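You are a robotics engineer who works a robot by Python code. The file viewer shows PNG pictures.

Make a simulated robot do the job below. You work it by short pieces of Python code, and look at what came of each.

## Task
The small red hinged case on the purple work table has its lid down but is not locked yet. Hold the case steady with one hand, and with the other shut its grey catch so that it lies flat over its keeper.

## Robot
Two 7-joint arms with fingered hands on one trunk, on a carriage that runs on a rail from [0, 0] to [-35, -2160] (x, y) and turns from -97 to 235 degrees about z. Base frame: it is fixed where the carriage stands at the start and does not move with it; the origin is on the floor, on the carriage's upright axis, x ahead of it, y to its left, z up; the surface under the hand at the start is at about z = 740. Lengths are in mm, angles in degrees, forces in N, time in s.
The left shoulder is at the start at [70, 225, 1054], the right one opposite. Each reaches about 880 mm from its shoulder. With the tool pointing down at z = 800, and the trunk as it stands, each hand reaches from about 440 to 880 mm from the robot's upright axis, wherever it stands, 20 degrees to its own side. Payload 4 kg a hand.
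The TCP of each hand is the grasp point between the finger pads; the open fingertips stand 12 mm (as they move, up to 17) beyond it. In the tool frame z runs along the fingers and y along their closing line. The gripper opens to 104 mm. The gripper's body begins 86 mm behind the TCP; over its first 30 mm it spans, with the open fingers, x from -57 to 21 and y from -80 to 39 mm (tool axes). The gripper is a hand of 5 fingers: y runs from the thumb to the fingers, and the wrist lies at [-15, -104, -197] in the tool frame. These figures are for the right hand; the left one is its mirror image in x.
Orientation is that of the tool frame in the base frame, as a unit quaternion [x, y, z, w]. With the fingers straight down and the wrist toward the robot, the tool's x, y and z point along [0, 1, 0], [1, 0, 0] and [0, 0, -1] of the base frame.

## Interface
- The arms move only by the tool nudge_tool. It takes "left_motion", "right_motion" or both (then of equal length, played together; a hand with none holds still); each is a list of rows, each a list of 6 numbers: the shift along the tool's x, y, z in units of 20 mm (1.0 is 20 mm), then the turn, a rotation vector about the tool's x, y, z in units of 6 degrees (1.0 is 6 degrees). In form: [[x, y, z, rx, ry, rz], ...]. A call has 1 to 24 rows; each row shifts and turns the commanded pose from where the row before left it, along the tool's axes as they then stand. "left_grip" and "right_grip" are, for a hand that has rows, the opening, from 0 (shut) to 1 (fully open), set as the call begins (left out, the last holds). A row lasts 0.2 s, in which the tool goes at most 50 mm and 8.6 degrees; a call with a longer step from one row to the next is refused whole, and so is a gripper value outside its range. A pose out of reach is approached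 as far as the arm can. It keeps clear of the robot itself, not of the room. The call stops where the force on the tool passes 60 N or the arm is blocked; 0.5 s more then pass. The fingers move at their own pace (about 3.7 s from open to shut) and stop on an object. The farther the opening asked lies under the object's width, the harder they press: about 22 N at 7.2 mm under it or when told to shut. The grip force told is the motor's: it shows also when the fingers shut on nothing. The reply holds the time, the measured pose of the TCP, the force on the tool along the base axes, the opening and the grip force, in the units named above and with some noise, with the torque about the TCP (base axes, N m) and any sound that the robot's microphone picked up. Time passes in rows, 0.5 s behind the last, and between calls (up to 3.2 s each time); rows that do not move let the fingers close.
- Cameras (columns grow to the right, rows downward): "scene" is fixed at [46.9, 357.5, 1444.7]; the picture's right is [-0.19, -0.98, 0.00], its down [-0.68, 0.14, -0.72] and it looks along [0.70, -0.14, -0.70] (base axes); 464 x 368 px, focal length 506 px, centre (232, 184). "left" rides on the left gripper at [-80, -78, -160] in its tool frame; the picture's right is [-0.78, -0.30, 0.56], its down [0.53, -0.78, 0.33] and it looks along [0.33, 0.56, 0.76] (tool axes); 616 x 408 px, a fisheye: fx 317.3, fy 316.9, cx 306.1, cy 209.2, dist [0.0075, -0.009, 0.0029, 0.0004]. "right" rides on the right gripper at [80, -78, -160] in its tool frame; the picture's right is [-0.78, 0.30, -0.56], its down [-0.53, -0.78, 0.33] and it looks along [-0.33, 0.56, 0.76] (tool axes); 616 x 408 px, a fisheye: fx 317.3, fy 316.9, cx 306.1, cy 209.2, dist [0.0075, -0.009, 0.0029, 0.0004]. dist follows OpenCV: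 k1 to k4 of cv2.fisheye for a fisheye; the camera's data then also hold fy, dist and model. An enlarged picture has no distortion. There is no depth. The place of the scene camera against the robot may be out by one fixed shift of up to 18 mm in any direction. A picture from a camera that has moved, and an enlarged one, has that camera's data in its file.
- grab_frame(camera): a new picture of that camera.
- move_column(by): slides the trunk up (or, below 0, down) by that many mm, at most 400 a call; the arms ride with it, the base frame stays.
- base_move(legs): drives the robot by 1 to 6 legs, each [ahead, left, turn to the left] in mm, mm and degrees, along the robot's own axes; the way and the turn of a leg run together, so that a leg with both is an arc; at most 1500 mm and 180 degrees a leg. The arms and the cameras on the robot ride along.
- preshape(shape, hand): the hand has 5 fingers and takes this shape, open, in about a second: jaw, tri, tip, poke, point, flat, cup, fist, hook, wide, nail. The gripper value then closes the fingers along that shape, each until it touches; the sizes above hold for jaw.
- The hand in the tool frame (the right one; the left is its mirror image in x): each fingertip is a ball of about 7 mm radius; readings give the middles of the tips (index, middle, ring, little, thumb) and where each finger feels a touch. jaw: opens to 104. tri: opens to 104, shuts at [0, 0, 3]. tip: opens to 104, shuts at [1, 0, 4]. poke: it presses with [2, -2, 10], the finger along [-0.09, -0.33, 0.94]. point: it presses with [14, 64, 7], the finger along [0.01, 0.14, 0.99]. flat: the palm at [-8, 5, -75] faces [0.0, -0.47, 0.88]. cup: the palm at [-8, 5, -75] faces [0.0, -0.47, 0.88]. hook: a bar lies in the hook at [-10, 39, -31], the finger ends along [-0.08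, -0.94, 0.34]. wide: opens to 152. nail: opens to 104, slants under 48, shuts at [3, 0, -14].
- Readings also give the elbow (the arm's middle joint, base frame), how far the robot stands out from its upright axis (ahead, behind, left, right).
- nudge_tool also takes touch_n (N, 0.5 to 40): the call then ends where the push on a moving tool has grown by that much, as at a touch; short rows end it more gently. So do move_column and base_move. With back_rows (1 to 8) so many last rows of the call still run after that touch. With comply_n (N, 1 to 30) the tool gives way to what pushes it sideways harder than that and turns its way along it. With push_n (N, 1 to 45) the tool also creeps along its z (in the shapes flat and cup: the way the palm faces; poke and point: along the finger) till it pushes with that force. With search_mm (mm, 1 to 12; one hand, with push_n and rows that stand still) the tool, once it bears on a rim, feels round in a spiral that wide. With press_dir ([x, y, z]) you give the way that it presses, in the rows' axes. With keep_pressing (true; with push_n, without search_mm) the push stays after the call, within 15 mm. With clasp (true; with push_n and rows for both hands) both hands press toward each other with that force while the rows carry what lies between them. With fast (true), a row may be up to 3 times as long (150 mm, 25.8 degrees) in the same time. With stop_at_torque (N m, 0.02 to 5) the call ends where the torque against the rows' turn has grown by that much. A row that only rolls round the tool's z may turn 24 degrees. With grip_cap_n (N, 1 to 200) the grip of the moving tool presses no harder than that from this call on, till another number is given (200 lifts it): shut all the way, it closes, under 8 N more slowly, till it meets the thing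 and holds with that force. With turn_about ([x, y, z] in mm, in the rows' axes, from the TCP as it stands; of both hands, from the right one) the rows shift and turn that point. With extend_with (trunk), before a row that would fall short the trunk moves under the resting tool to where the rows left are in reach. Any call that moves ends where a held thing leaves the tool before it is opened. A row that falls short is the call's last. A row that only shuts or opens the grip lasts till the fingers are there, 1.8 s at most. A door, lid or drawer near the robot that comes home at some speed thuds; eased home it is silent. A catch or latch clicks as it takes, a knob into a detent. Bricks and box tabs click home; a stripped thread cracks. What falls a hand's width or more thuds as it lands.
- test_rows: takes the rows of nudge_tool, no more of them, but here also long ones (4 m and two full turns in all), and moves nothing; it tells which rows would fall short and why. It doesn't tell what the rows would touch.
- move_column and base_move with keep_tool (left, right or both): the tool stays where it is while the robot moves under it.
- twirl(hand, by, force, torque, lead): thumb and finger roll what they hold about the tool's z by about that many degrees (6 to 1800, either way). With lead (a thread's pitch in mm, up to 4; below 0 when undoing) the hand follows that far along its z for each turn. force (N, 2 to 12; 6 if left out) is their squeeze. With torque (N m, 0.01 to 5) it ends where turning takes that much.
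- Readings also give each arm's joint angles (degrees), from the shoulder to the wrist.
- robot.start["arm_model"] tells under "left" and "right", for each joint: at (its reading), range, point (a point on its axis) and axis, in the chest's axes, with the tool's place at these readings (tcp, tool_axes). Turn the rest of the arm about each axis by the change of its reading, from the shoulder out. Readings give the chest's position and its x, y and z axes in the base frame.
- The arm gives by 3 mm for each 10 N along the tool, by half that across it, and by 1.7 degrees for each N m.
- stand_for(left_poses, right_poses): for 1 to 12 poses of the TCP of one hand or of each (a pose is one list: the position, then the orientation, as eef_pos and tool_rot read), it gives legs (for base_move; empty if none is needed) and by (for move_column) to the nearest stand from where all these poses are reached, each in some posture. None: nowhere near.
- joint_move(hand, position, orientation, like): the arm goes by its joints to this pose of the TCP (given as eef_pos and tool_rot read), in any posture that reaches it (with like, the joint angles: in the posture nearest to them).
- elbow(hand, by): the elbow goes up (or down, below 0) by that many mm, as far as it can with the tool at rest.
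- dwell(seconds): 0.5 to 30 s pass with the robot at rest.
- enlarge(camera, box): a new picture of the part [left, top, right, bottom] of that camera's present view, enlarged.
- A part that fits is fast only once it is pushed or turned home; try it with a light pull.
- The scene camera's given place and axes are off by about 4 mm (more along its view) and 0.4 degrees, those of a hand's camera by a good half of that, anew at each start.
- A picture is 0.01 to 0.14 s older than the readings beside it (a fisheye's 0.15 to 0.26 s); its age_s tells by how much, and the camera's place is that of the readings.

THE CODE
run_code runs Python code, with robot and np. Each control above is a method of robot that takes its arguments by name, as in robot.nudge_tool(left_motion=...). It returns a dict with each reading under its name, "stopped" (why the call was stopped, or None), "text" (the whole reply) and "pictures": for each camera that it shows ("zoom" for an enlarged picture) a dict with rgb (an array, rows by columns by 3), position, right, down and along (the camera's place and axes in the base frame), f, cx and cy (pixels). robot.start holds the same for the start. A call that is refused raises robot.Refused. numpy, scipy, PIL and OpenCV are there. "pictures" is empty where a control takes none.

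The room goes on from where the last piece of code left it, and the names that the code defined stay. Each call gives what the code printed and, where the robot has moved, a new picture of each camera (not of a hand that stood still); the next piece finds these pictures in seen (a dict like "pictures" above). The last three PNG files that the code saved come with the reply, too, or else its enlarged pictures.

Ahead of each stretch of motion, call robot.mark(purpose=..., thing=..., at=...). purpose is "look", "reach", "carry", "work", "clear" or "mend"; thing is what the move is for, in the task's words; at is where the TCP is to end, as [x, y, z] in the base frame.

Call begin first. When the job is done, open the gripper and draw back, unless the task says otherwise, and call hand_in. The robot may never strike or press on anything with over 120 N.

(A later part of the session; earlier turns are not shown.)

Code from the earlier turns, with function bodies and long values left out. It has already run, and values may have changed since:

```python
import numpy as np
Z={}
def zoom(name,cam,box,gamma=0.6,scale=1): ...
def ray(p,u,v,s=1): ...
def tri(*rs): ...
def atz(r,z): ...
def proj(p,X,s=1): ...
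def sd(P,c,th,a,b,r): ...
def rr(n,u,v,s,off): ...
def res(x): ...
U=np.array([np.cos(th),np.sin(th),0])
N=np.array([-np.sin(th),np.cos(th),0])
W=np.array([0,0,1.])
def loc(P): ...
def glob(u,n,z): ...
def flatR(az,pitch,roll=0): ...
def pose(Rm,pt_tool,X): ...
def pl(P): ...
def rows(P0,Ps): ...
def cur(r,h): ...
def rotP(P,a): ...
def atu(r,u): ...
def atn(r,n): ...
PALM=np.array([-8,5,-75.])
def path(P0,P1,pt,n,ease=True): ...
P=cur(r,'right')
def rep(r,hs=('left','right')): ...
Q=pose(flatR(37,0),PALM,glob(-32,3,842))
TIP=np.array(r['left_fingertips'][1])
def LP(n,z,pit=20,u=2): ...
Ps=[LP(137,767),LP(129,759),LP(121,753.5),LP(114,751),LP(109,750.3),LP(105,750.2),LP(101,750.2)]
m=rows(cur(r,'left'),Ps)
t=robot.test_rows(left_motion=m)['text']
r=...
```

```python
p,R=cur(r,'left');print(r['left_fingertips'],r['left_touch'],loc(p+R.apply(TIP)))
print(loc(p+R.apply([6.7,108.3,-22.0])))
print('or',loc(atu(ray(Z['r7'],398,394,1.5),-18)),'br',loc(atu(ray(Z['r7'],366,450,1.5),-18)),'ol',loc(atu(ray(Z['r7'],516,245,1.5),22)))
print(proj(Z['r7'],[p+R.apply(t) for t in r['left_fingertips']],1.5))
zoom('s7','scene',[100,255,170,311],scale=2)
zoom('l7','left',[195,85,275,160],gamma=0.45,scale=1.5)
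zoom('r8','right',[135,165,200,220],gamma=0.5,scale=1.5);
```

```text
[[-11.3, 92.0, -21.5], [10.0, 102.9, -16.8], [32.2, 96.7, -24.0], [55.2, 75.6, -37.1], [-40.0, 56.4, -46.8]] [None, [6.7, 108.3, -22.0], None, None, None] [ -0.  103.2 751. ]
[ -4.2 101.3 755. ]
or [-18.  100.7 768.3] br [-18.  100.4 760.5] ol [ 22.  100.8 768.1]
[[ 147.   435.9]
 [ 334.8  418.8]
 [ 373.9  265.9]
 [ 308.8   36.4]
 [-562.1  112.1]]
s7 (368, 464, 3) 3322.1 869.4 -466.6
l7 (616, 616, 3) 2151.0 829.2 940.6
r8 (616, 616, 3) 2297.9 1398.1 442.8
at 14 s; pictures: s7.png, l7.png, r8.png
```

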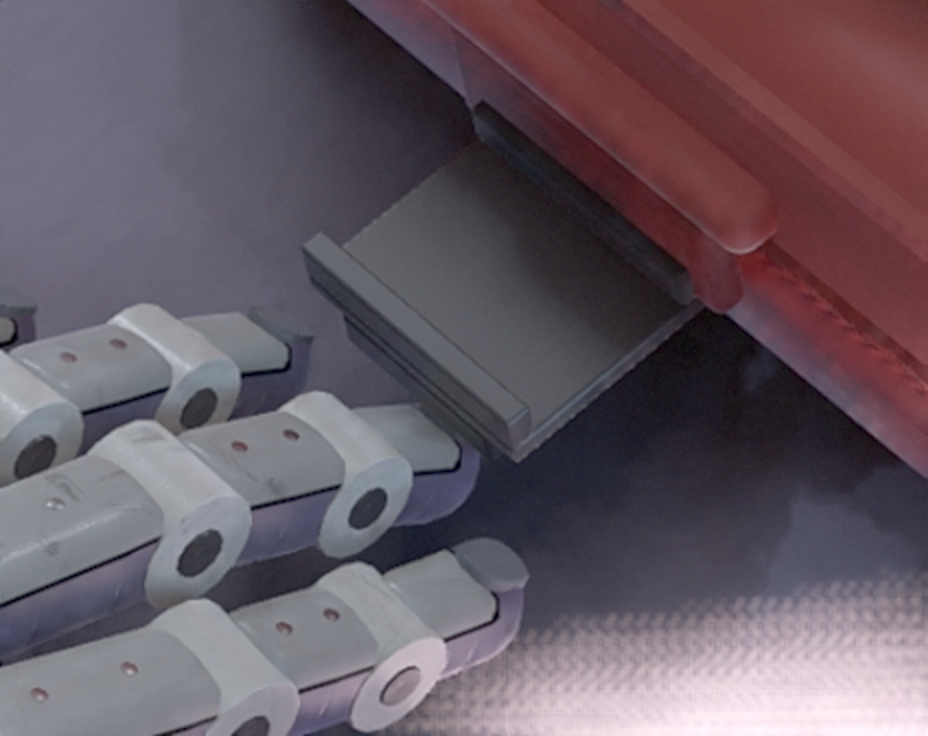

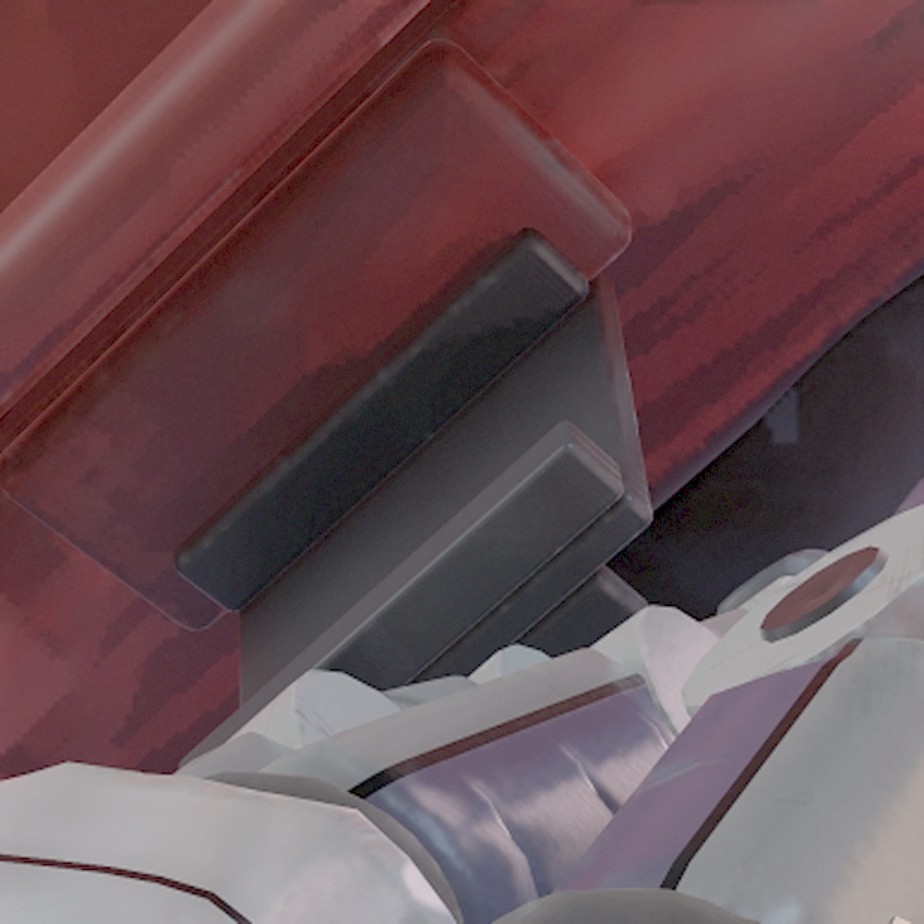

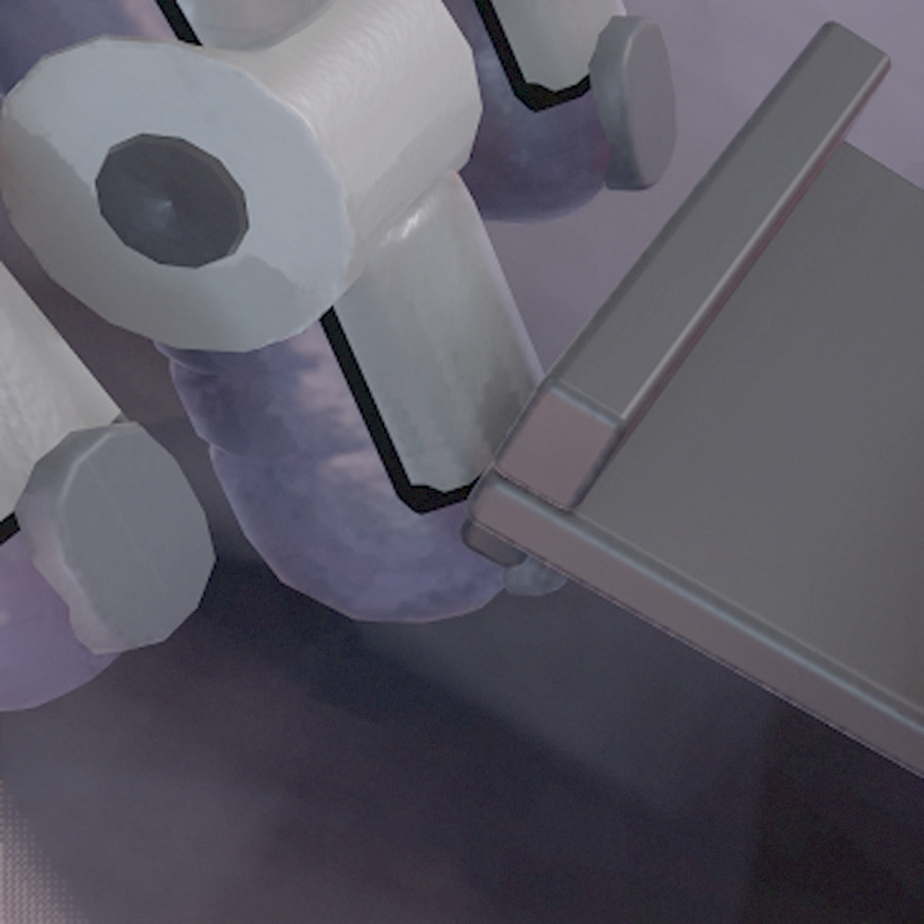

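```python
Ps=[LP(103.5,755,20,0.5),LP(104,760,19.5,1),LP(104,765,19,1.5),LP(103,770,18.3),LP(101.5,775,17.5),LP(99.5,779.5,16.7),LP(97,783.5,15.8),LP(94,787,15)]
m=rows(cur(r,'left'),Ps);t=robot.test_rows(left_motion=m)['text'];print(t)
if t.startswith('every row'):
    robot.mark(purpose='work',thing='grey catch',at=list(map(float,Ps[-1][0])))
    r=robot.nudge_tool(left_motion=m,touch_n=10);rep(r)
    p,R=cur(r,'left');print(loc(p+R.apply(TIP)),[loc(p+R.apply(t)) for t in (r.get('left_touch') or []) if t])
    zoom('r9','right',[130,100,290,240],scale=1.5)
    zoom('s9','scene',[100,240,180,304],scale=2)
```

```text
every row is in reach
left fingertips at the last pose, as now bent (base frame): [[525.0, 430.0, 785.0], [548.0, 434.0, 783.0], [562.0, 454.0, 789.0], [565.0, 486.0, 797.0], [475.0, 445.0, 802.0]]
stopped None clock 17.1
left_eef_pos: [481.1, 505.2, 742.8]
left_wrist_force: [0.6, 0.5, 0.2]
left_moment: [-0.01, 0.0, -0.02]
left_finger_force: 0.1
right_eef_pos: [596.6, 364.3, 752.1]
right_wrist_force: [1.2, -0.6, 21.2]
right_still pressing with: 22
right_moment: [0.16, 0.61, 0.03]
right_finger_force: 0.0
right_touch: [-, [-10.9, 103.1, -14.5], [-33.6, 96.3, -18.8], [-54.1, 72.9, -31.9], [22.3, -2.1, -69.7]]
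left [45.0, 34.4, -16.8, 59.1, 85.3, -87.7, -74.1] [121.8, 486.4, 864.6] 
  [-18.  106.  784.9] [  3.2  93.4 786. ] [ 25.7 103.5 788.3] [ 48.6 127.1 796.2] [-46.6 147.9 801.2] palm [-14.6 204.4 817. ]
right [88.1, -2.9, -121.4, 70.7, -162.9, 48.3, -69.7] [450.4, -38.4, 1033.6] 
  [ 73.9  19.9 826.8] [ 84.6  -1.6 818.9] [ 75.  -25.4 819.4] [ 48.7 -46.9 820.1] [ 28.3  47.4 820.9] palm [-31.5   1.  820.3]
[  4.4  93.3 784.8] []
r9 (616, 616, 3) 1030.5 668.3 459.3
s9 (368, 464, 3) 2906.8 761.0 -322.0
at 17 s; pictures: scene, right, left, r9.png, s9.png
```

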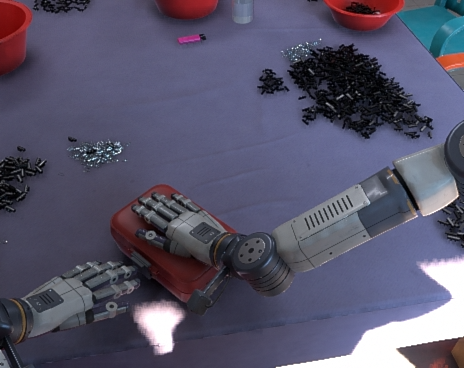

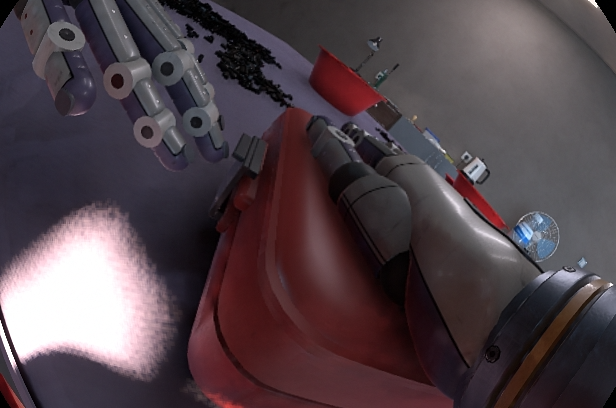

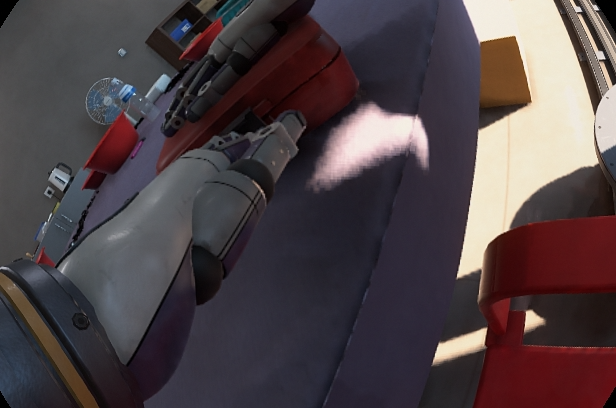

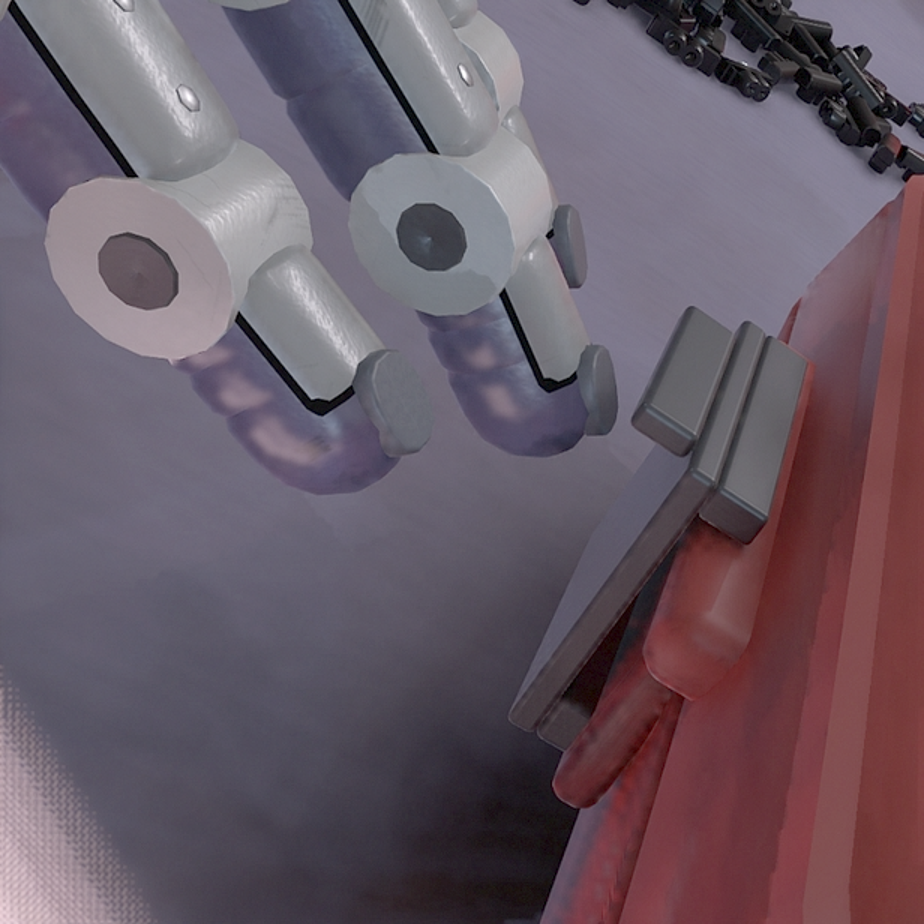

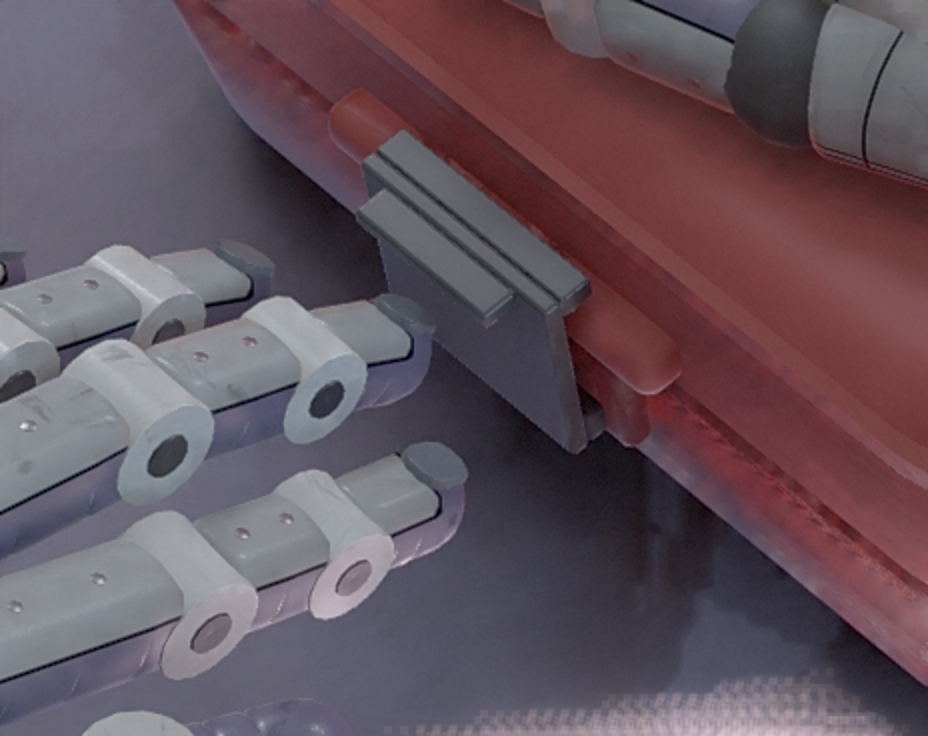

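```python
print(r['text']);print(r.keys())
for nm,px in [('plate outer top',(694,471)),('plate outer bottom',(508,718)),('plate inner top',(716,485)),('plate inner bottom',(531,732)),('hook top inner',(767,517)),('hook bottom inner',(747,544))]:
    print(nm,loc(atu(ray(Z['r9'],*px,1.5),-18)))
for nm,px in [('open outer tip',(366,450)),('open outer root',(635,603))]:
    print(nm,loc(atu(ray(Z['r7'],*px,1.5),-18)))
zoom('r10','right',[200,150,275,230],gamma=0.5,scale=1.5)
zoom('l10','left',[205,85,290,150],gamma=0.45,scale=1.5);
```

```text
clock: 17.1
left_eef_pos: [481.1, 505.2, 742.8]
left_tool_rot: [0.941, 0.318, 0.037, 0.109]
left_wrist_force: [0.6, 0.5, 0.2]
left_moment: [-0.01, 0.0, -0.02]
left_gripper_width: 0.0
left_finger_force: 0.1
left_shape: flat
left_fingertips: [[-11.5, 93.5, -21.3], [9.7, 106.0, -19.5], [32.2, 96.7, -24.0], [55.2, 75.6, -37.1], [-40.0, 56.4, -46.8]]
left_joint angles: [45.0, 34.4, -16.8, 59.1, 85.3, -87.7, -74.1]
left_elbow: [121.8, 486.4, 864.6]
right_eef_pos: [596.6, 364.3, 752.1]
right_tool_rot: [0.437, 0.865, 0.224, 0.101]
right_wrist_force: [1.2, -0.6, 21.2]
right_still pressing with: 22
right_moment: [0.16, 0.61, 0.03]
right_gripper_width: 0.1
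right_finger_force: 0.0
right_shape: flat
right_fingertips: [[12.2, 100.4, -30.3], [-9.4, 106.5, -18.5], [-33.3, 98.8, -23.9], [-55.0, 76.4, -37.3], [39.1, 57.0, -46.5]]
right_touch: [-, [-10.9, 103.1, -14.5], [-33.6, 96.3, -18.8], [-54.1, 72.9, -31.9], [22.3, -2.1, -69.7]]
right_joint angles: [88.1, -2.9, -121.4, 70.7, -162.9, 48.3, -69.7]
right_elbow: [450.4, -38.4, 1033.6]
left joints allow a turn about the tool's z of: [50.0, -160.0]
trunk travel left (down, up): [-550.0, 390.0]
robot x, y, heading: [-1.4, -2.8, 20.2]
stands out: [781.0, 976.0, 508.0, 2266.0]
chest position: [-1.4, -1.6, 1053.8]
chest axes: [[0.9384, 0.3456, 0.0028], [-0.3456, 0.9384, 0.0008], [-0.0023, -0.0017, 1.0]]
dict_keys(['stopped', 'text', 'clock', 'left_eef_pos', 'left_tool_rot', 'left_wrist_force', 'left_moment', 'left_gripper_width', 'left_finger_force', 'left_shape', 'left_fingertips', 'left_joint angles', 'left_elbow', 'right_eef_pos', 'right_tool_rot', 'right_wrist_force', 'right_still pressing with', 'right_moment', 'right_gripper_width', 'right_finger_force', 'right_shape', 'right_fingertips', 'right_touch', 'right_joint angles', 'right_elbow', "left joints allow a turn about the tool's z of", 'trunk travel left (down, up)', 'robot x, y, heading', 'stands out', 'chest position', 'chest axes', 'pictures'])
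plate outer top [-18.   77.1 798. ]
plate outer bottom [-18.   77.5 764.6]
plate inner top [-18.   74.8 798. ]
plate inner bottom [-18.   75.  764.5]
hook top inner [-18.   69.5 798.1]
hook bottom inner [-18.   69.4 794.8]
open outer tip [-18.  100.4 760.5]
open outer root [-18.   69.6 760.5]
r10 (616, 616, 3) 2297.9 824.2 454.6
l10 (616, 616, 3) 2076.5 722.5 948.8
at 17 s; pictures: r10.png, l10.png
```

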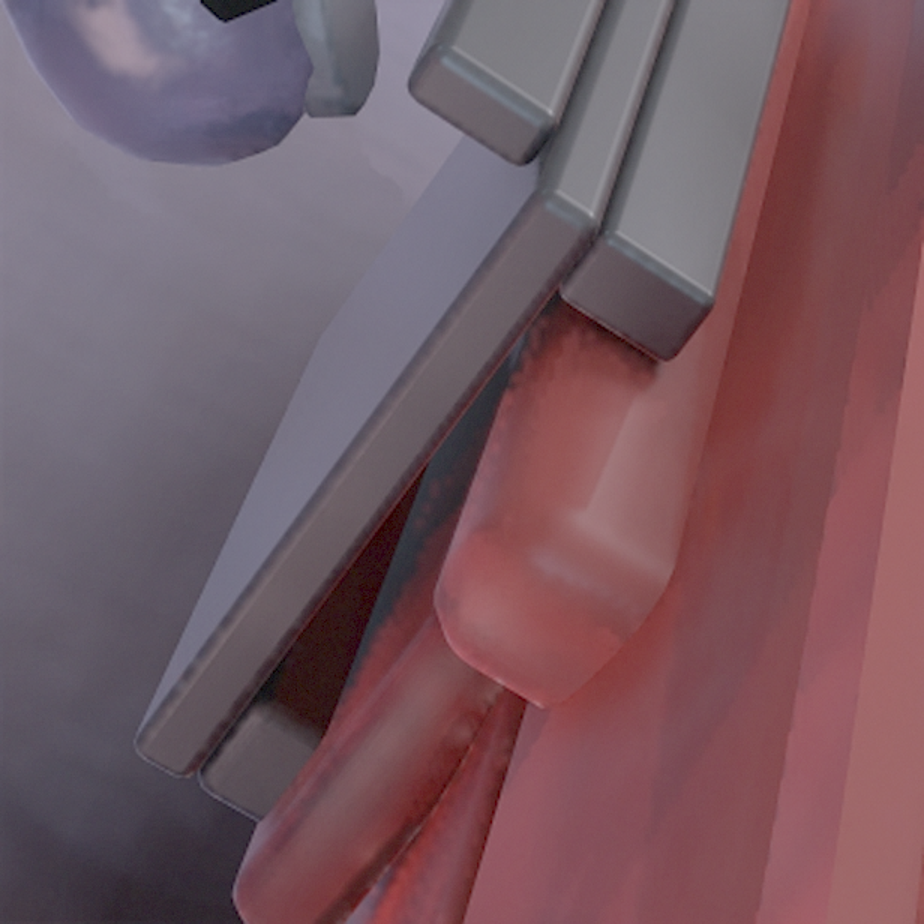

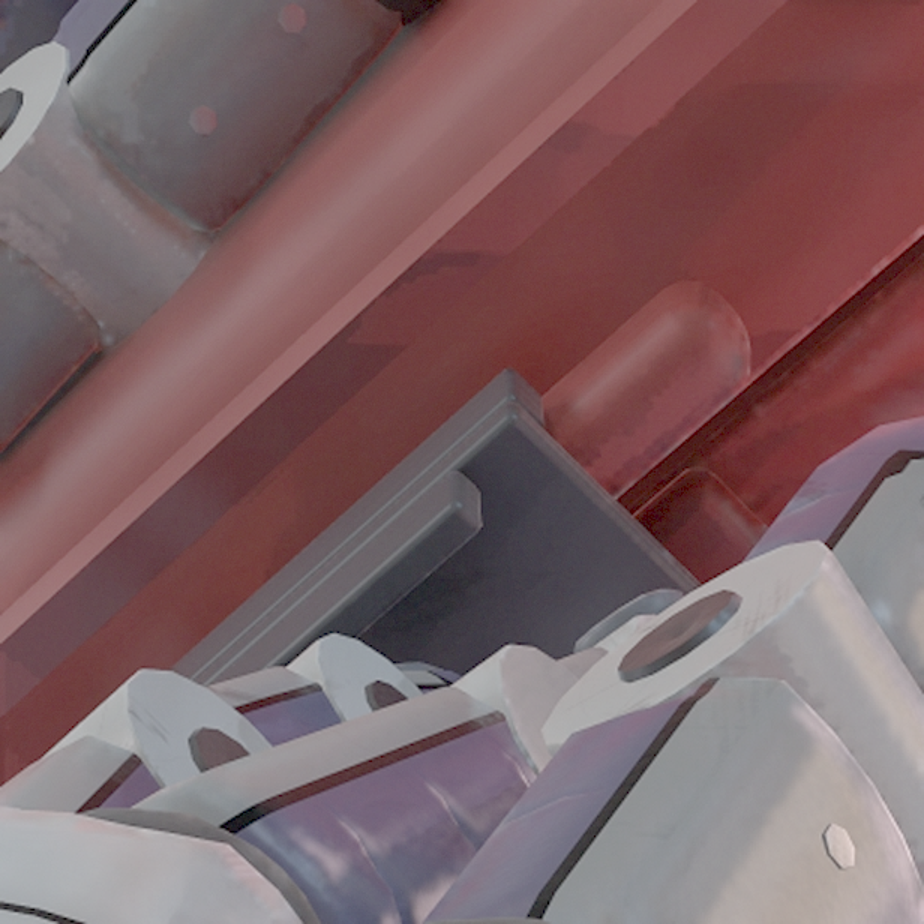

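```python
Ps=[LP(n,z,pit,3) for n,z,pit in [(90,785.5,14.3),(87,786.3,13.6),(85,786.8,13),(83,787,13),(81,787.3,13),(79,787.6,13)]]
m=rows(cur(r,'left'),Ps)
robot.mark(purpose='work',thing='grey catch',at=list(map(float,Ps[-2][0])))
r=robot.nudge_tool(left_motion=m,touch_n=8);rep(r)
p,R=cur(r,'left');print(loc(p+R.apply(TIP)),[loc(p+R.apply(t)) for t in (r.get('left_touch') or []) if t])
zoom('r11','right',[200,150,275,230],gamma=0.5,scale=1.5)
zoom('s11','scene',[100,240,180,304],scale=2);
```

```text
stopped stopped in row 6 (left hand): the force on the tool changed by as much as was asked; the commanded pose now lies on the row's line, as far along as the tool got clock 19.2
left_eef_pos: [486.7, 494.9, 741.5]
left_wrist_force: [-2.6, 2.8, -0.4]
left_moment: [-0.03, -0.04, 0.01]
left_finger_force: 0.0
left_touch: [-, [10.1, 112.0, -17.8], -, -, -]
right_eef_pos: [596.6, 364.6, 752.5]
right_wrist_force: [1.1, -0.6, 22.6]
right_still pressing with: 22
right_moment: [0.12, 0.49, -0.05]
right_finger_force: 0.2
right_touch: [-, [-10.6, 102.0, -14.1], -, -, [19.5, -3.8, -71.0]]
stopped in row 6 (left hand): the force on the tool changed by as much as was asked; the commanded pose now lies on the row's line, as far along as the tool got
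left [44.0, 33.4, -15.7, 59.2, 86.6, -86.9, -74.6] [124.6, 480.4, 861.3] 
  [-19.8  96.5 787.6] [  1.8  84.1 785.2] [ 23.9  94.2 791. ] [ 46.9 118.1 797.9] [-48.3 139.1 802. ] palm [-16.4 196.3 815. ]
right [88.0, -2.9, -121.4, 70.8, -163.5, 48.6, -69.4] [450.7, -37.8, 1034.4] 
  [ 73.6  20.7 821.5] [ 83.   -1.6 818.7] [ 73.8 -23.8 822.7] [ 48.5 -46.2 821.2] [ 29.   44.3 822.3] palm [-31.8   1.6 820.5]
[  2.6  83.7 788.1] [array([  1.8,  77.7, 789.3])]
r11 (616, 616, 3) 2297.9 824.2 454.6
s11 (368, 464, 3) 2906.8 761.0 -322.0
at 19 s; pictures: scene, left, r11.png, s11.png
```

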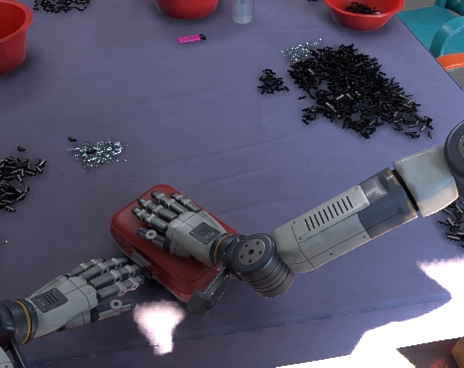

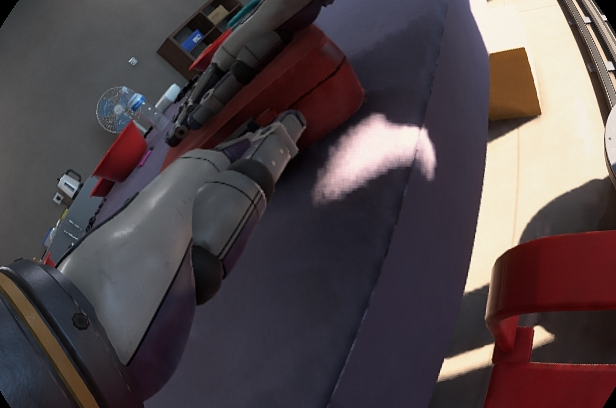

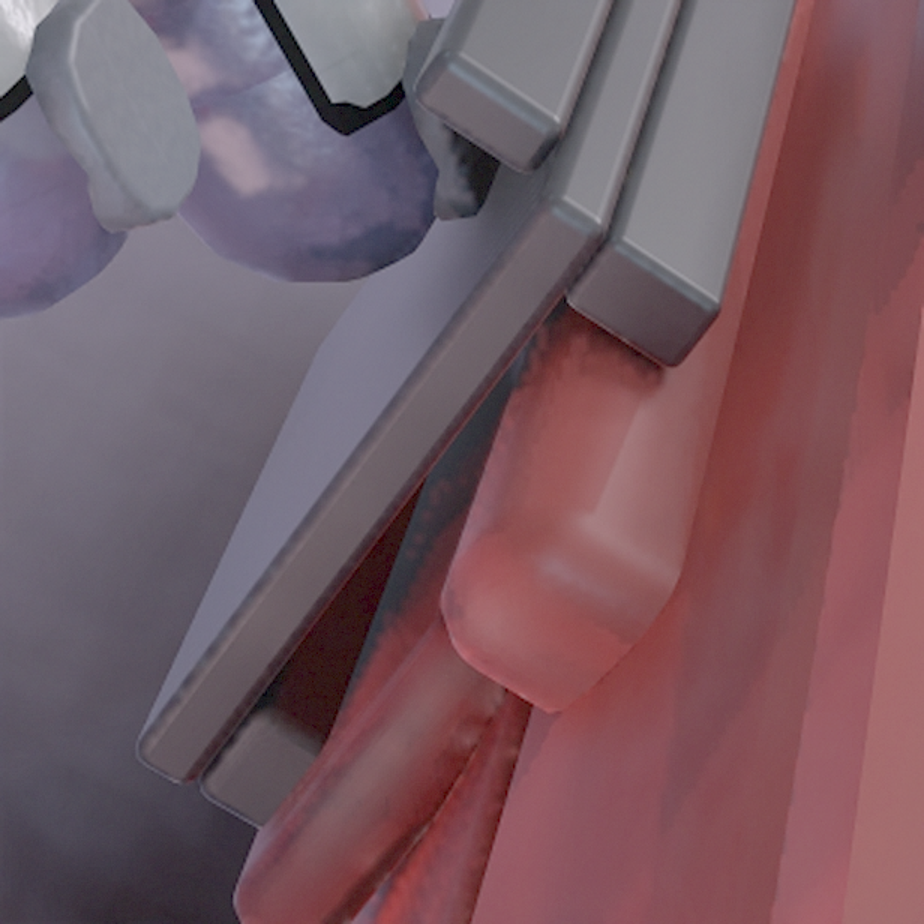

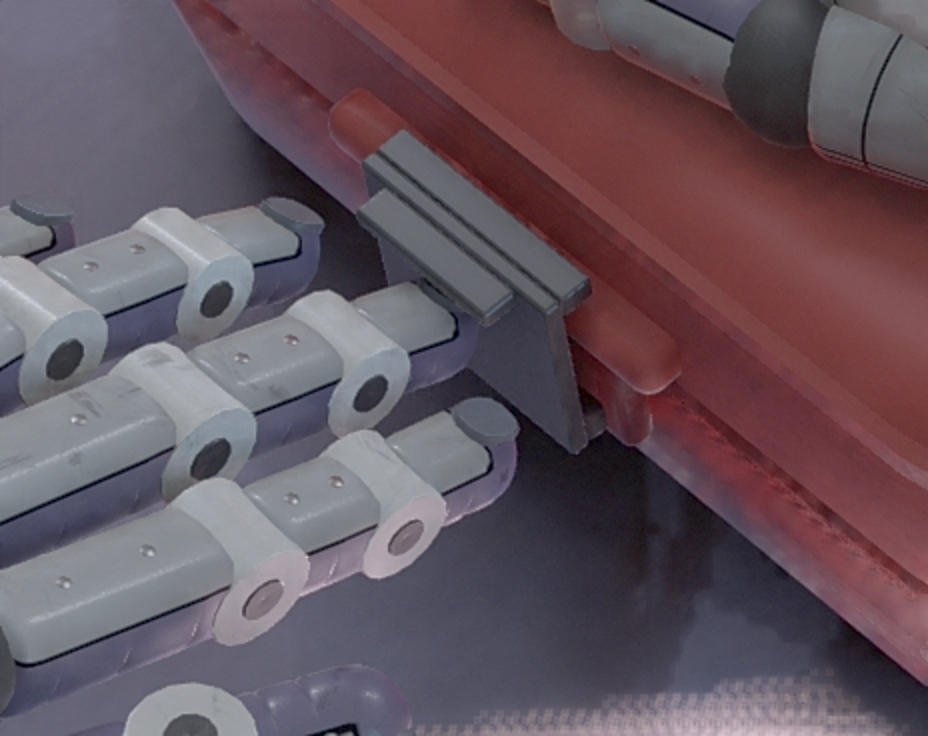

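```python
Ls=[LP(n,z,pit,3) for n,z,pit in [(90,787.5,13),(101,787.5,13),(115,791,13.5),(129,801,14),(141,818,15),(151,839,16),(159,861,17),(165,881,18),(168,894,18.5),(170,900,19)]]
P=cur(r,'right')
Rs=[(P[0]+W*d-U*b-N*b*0.8,P[1]) for d,b in [(0,0),(0,0),(5,0),(15,0),(32,3),(54,9),(78,18),(99,28),(113,36),(120,40)]]
ml=rows(cur(r,'left'),Ls);mr=rows(P,Rs)
t=robot.test_rows(left_motion=ml,right_motion=mr)['text'];print(t)
if t.startswith('every row'):
    robot.mark(purpose='clear',thing='grey catch and red hinged case',at=list(map(float,Ls[-1][0])))
    r=robot.nudge_tool(left_motion=ml,right_motion=mr,left_grip=1,right_grip=1);rep(r)
    zoom('s12','scene',[100,240,180,304],scale=2)
    zoom('s13','scene',[100,175,250,310],scale=2)
```

```text
every row is in reach
left fingertips at the last pose, as now bent (base frame): [[480.0, 487.0, 902.0], [503.0, 491.0, 898.0], [517.0, 511.0, 905.0], [521.0, 543.0, 915.0], [432.0, 502.0, 922.0]]
right fingertips at the last pose, as now bent (base frame): [[635.0, 371.0, 929.0], [657.0, 360.0, 925.0], [663.0, 336.0, 930.0], [656.0, 303.0, 928.0], [585.0, 364.0, 929.0]]
stopped None clock 22.6
left_eef_pos: [434.0, 564.4, 867.5]
left_wrist_force: [0.2, -0.6, 0.6]
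left_moment: [0.0, 0.01, 0.01]
left_finger_force: 0.0
right_eef_pos: [583.4, 318.5, 861.0]
right_wrist_force: [-0.1, 0.8, 0.8]
right_moment: [-0.01, -0.01, -0.02]
right_finger_force: 0.0
left [55.3, 43.1, -15.4, 63.1, 87.0, -101.7, -66.2] [114.5, 522.4, 924.3] 
  [-19.8 178.3 902. ] [  2.  163.3 905.2] [ 23.9 175.6 905.3] [ 46.8 198.4 915.3] [-48.4 218.7 921.8] palm [-16.5 273.7 942.4]
right [101.0, 8.3, -115.4, 91.1, -153.7, 55.4, -77.4] [467.1, -102.6, 1108.1] 
  [ 34.5  -8.2 928.7] [ 45.1 -30.5 928.3] [ 36.4 -52.3 929. ] [ 10.7 -73.5 927.9] [ -9.5  22.3 929.6] palm [-69.3 -26.4 929.5]
s12 (368, 464, 3) 2906.8 761.0 -322.0
s13 (368, 464, 3) 1378.1 387.4 24.5
at 23 s; pictures: scene, right, left, s12.png, s13.png
```

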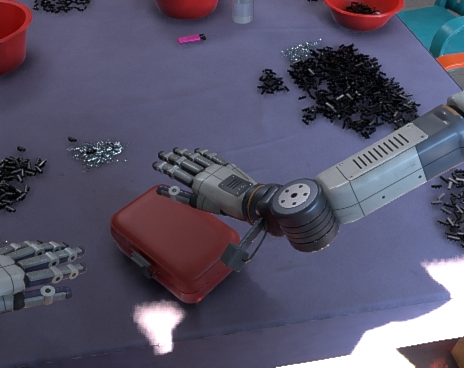

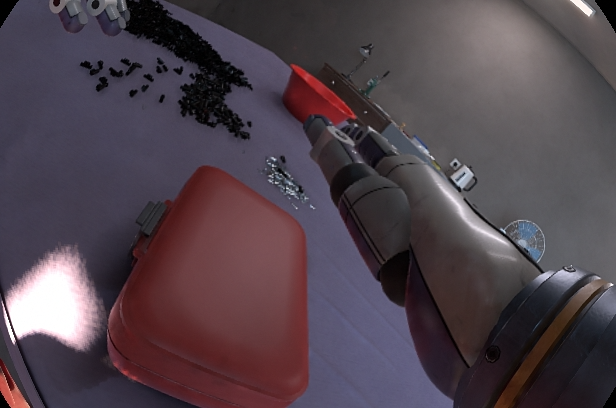

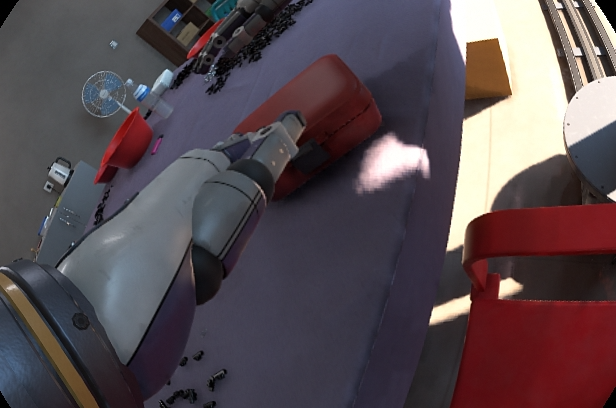

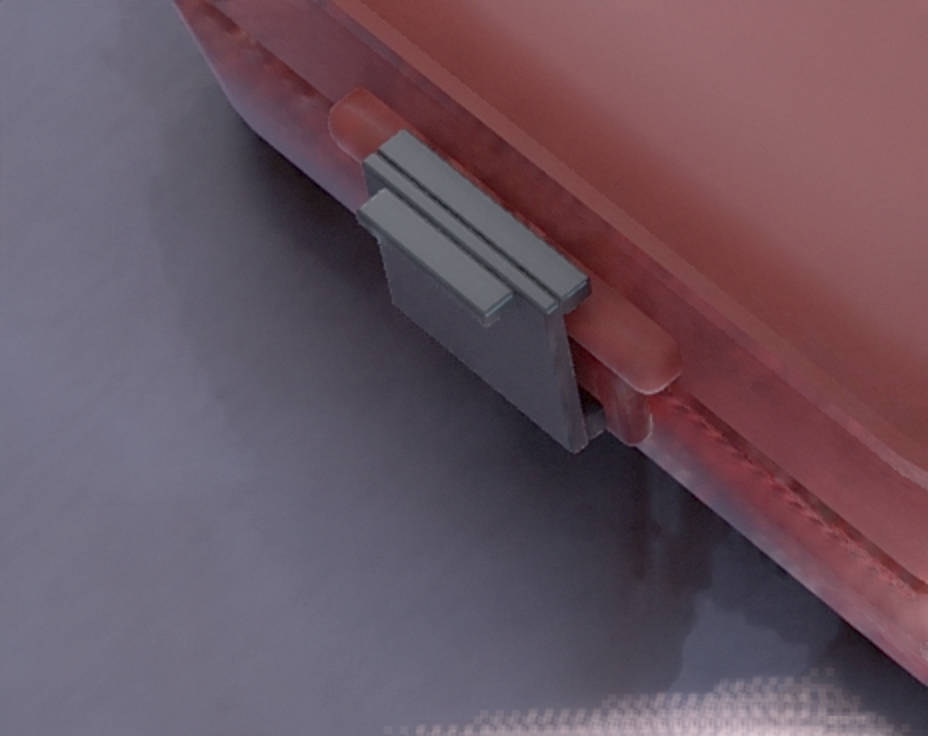

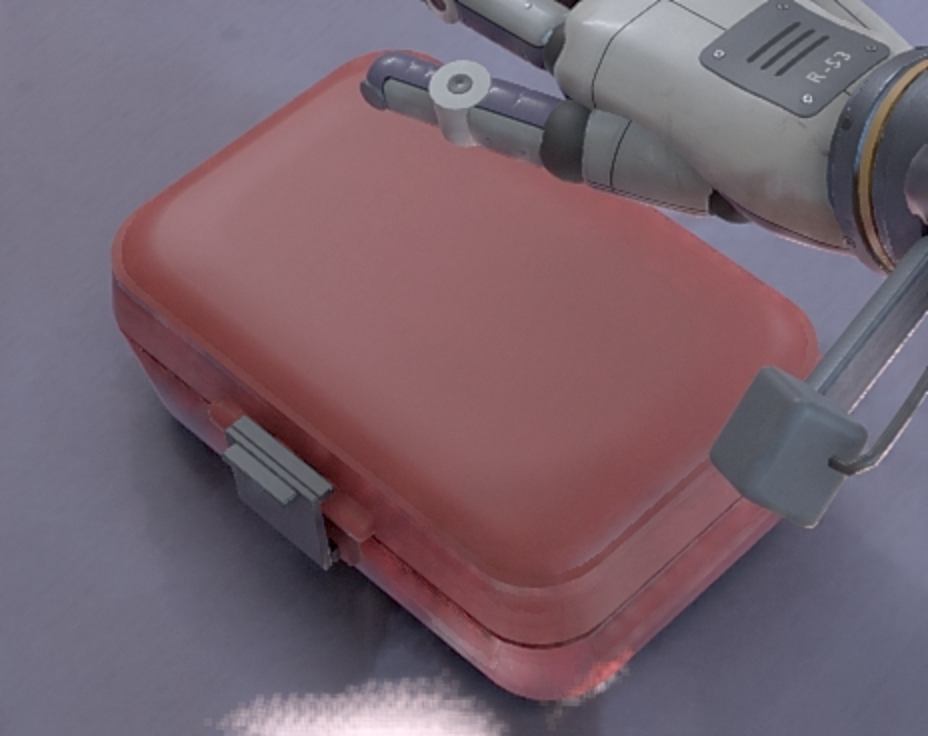

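Request:
hand_in()

```text
Handed in.
```

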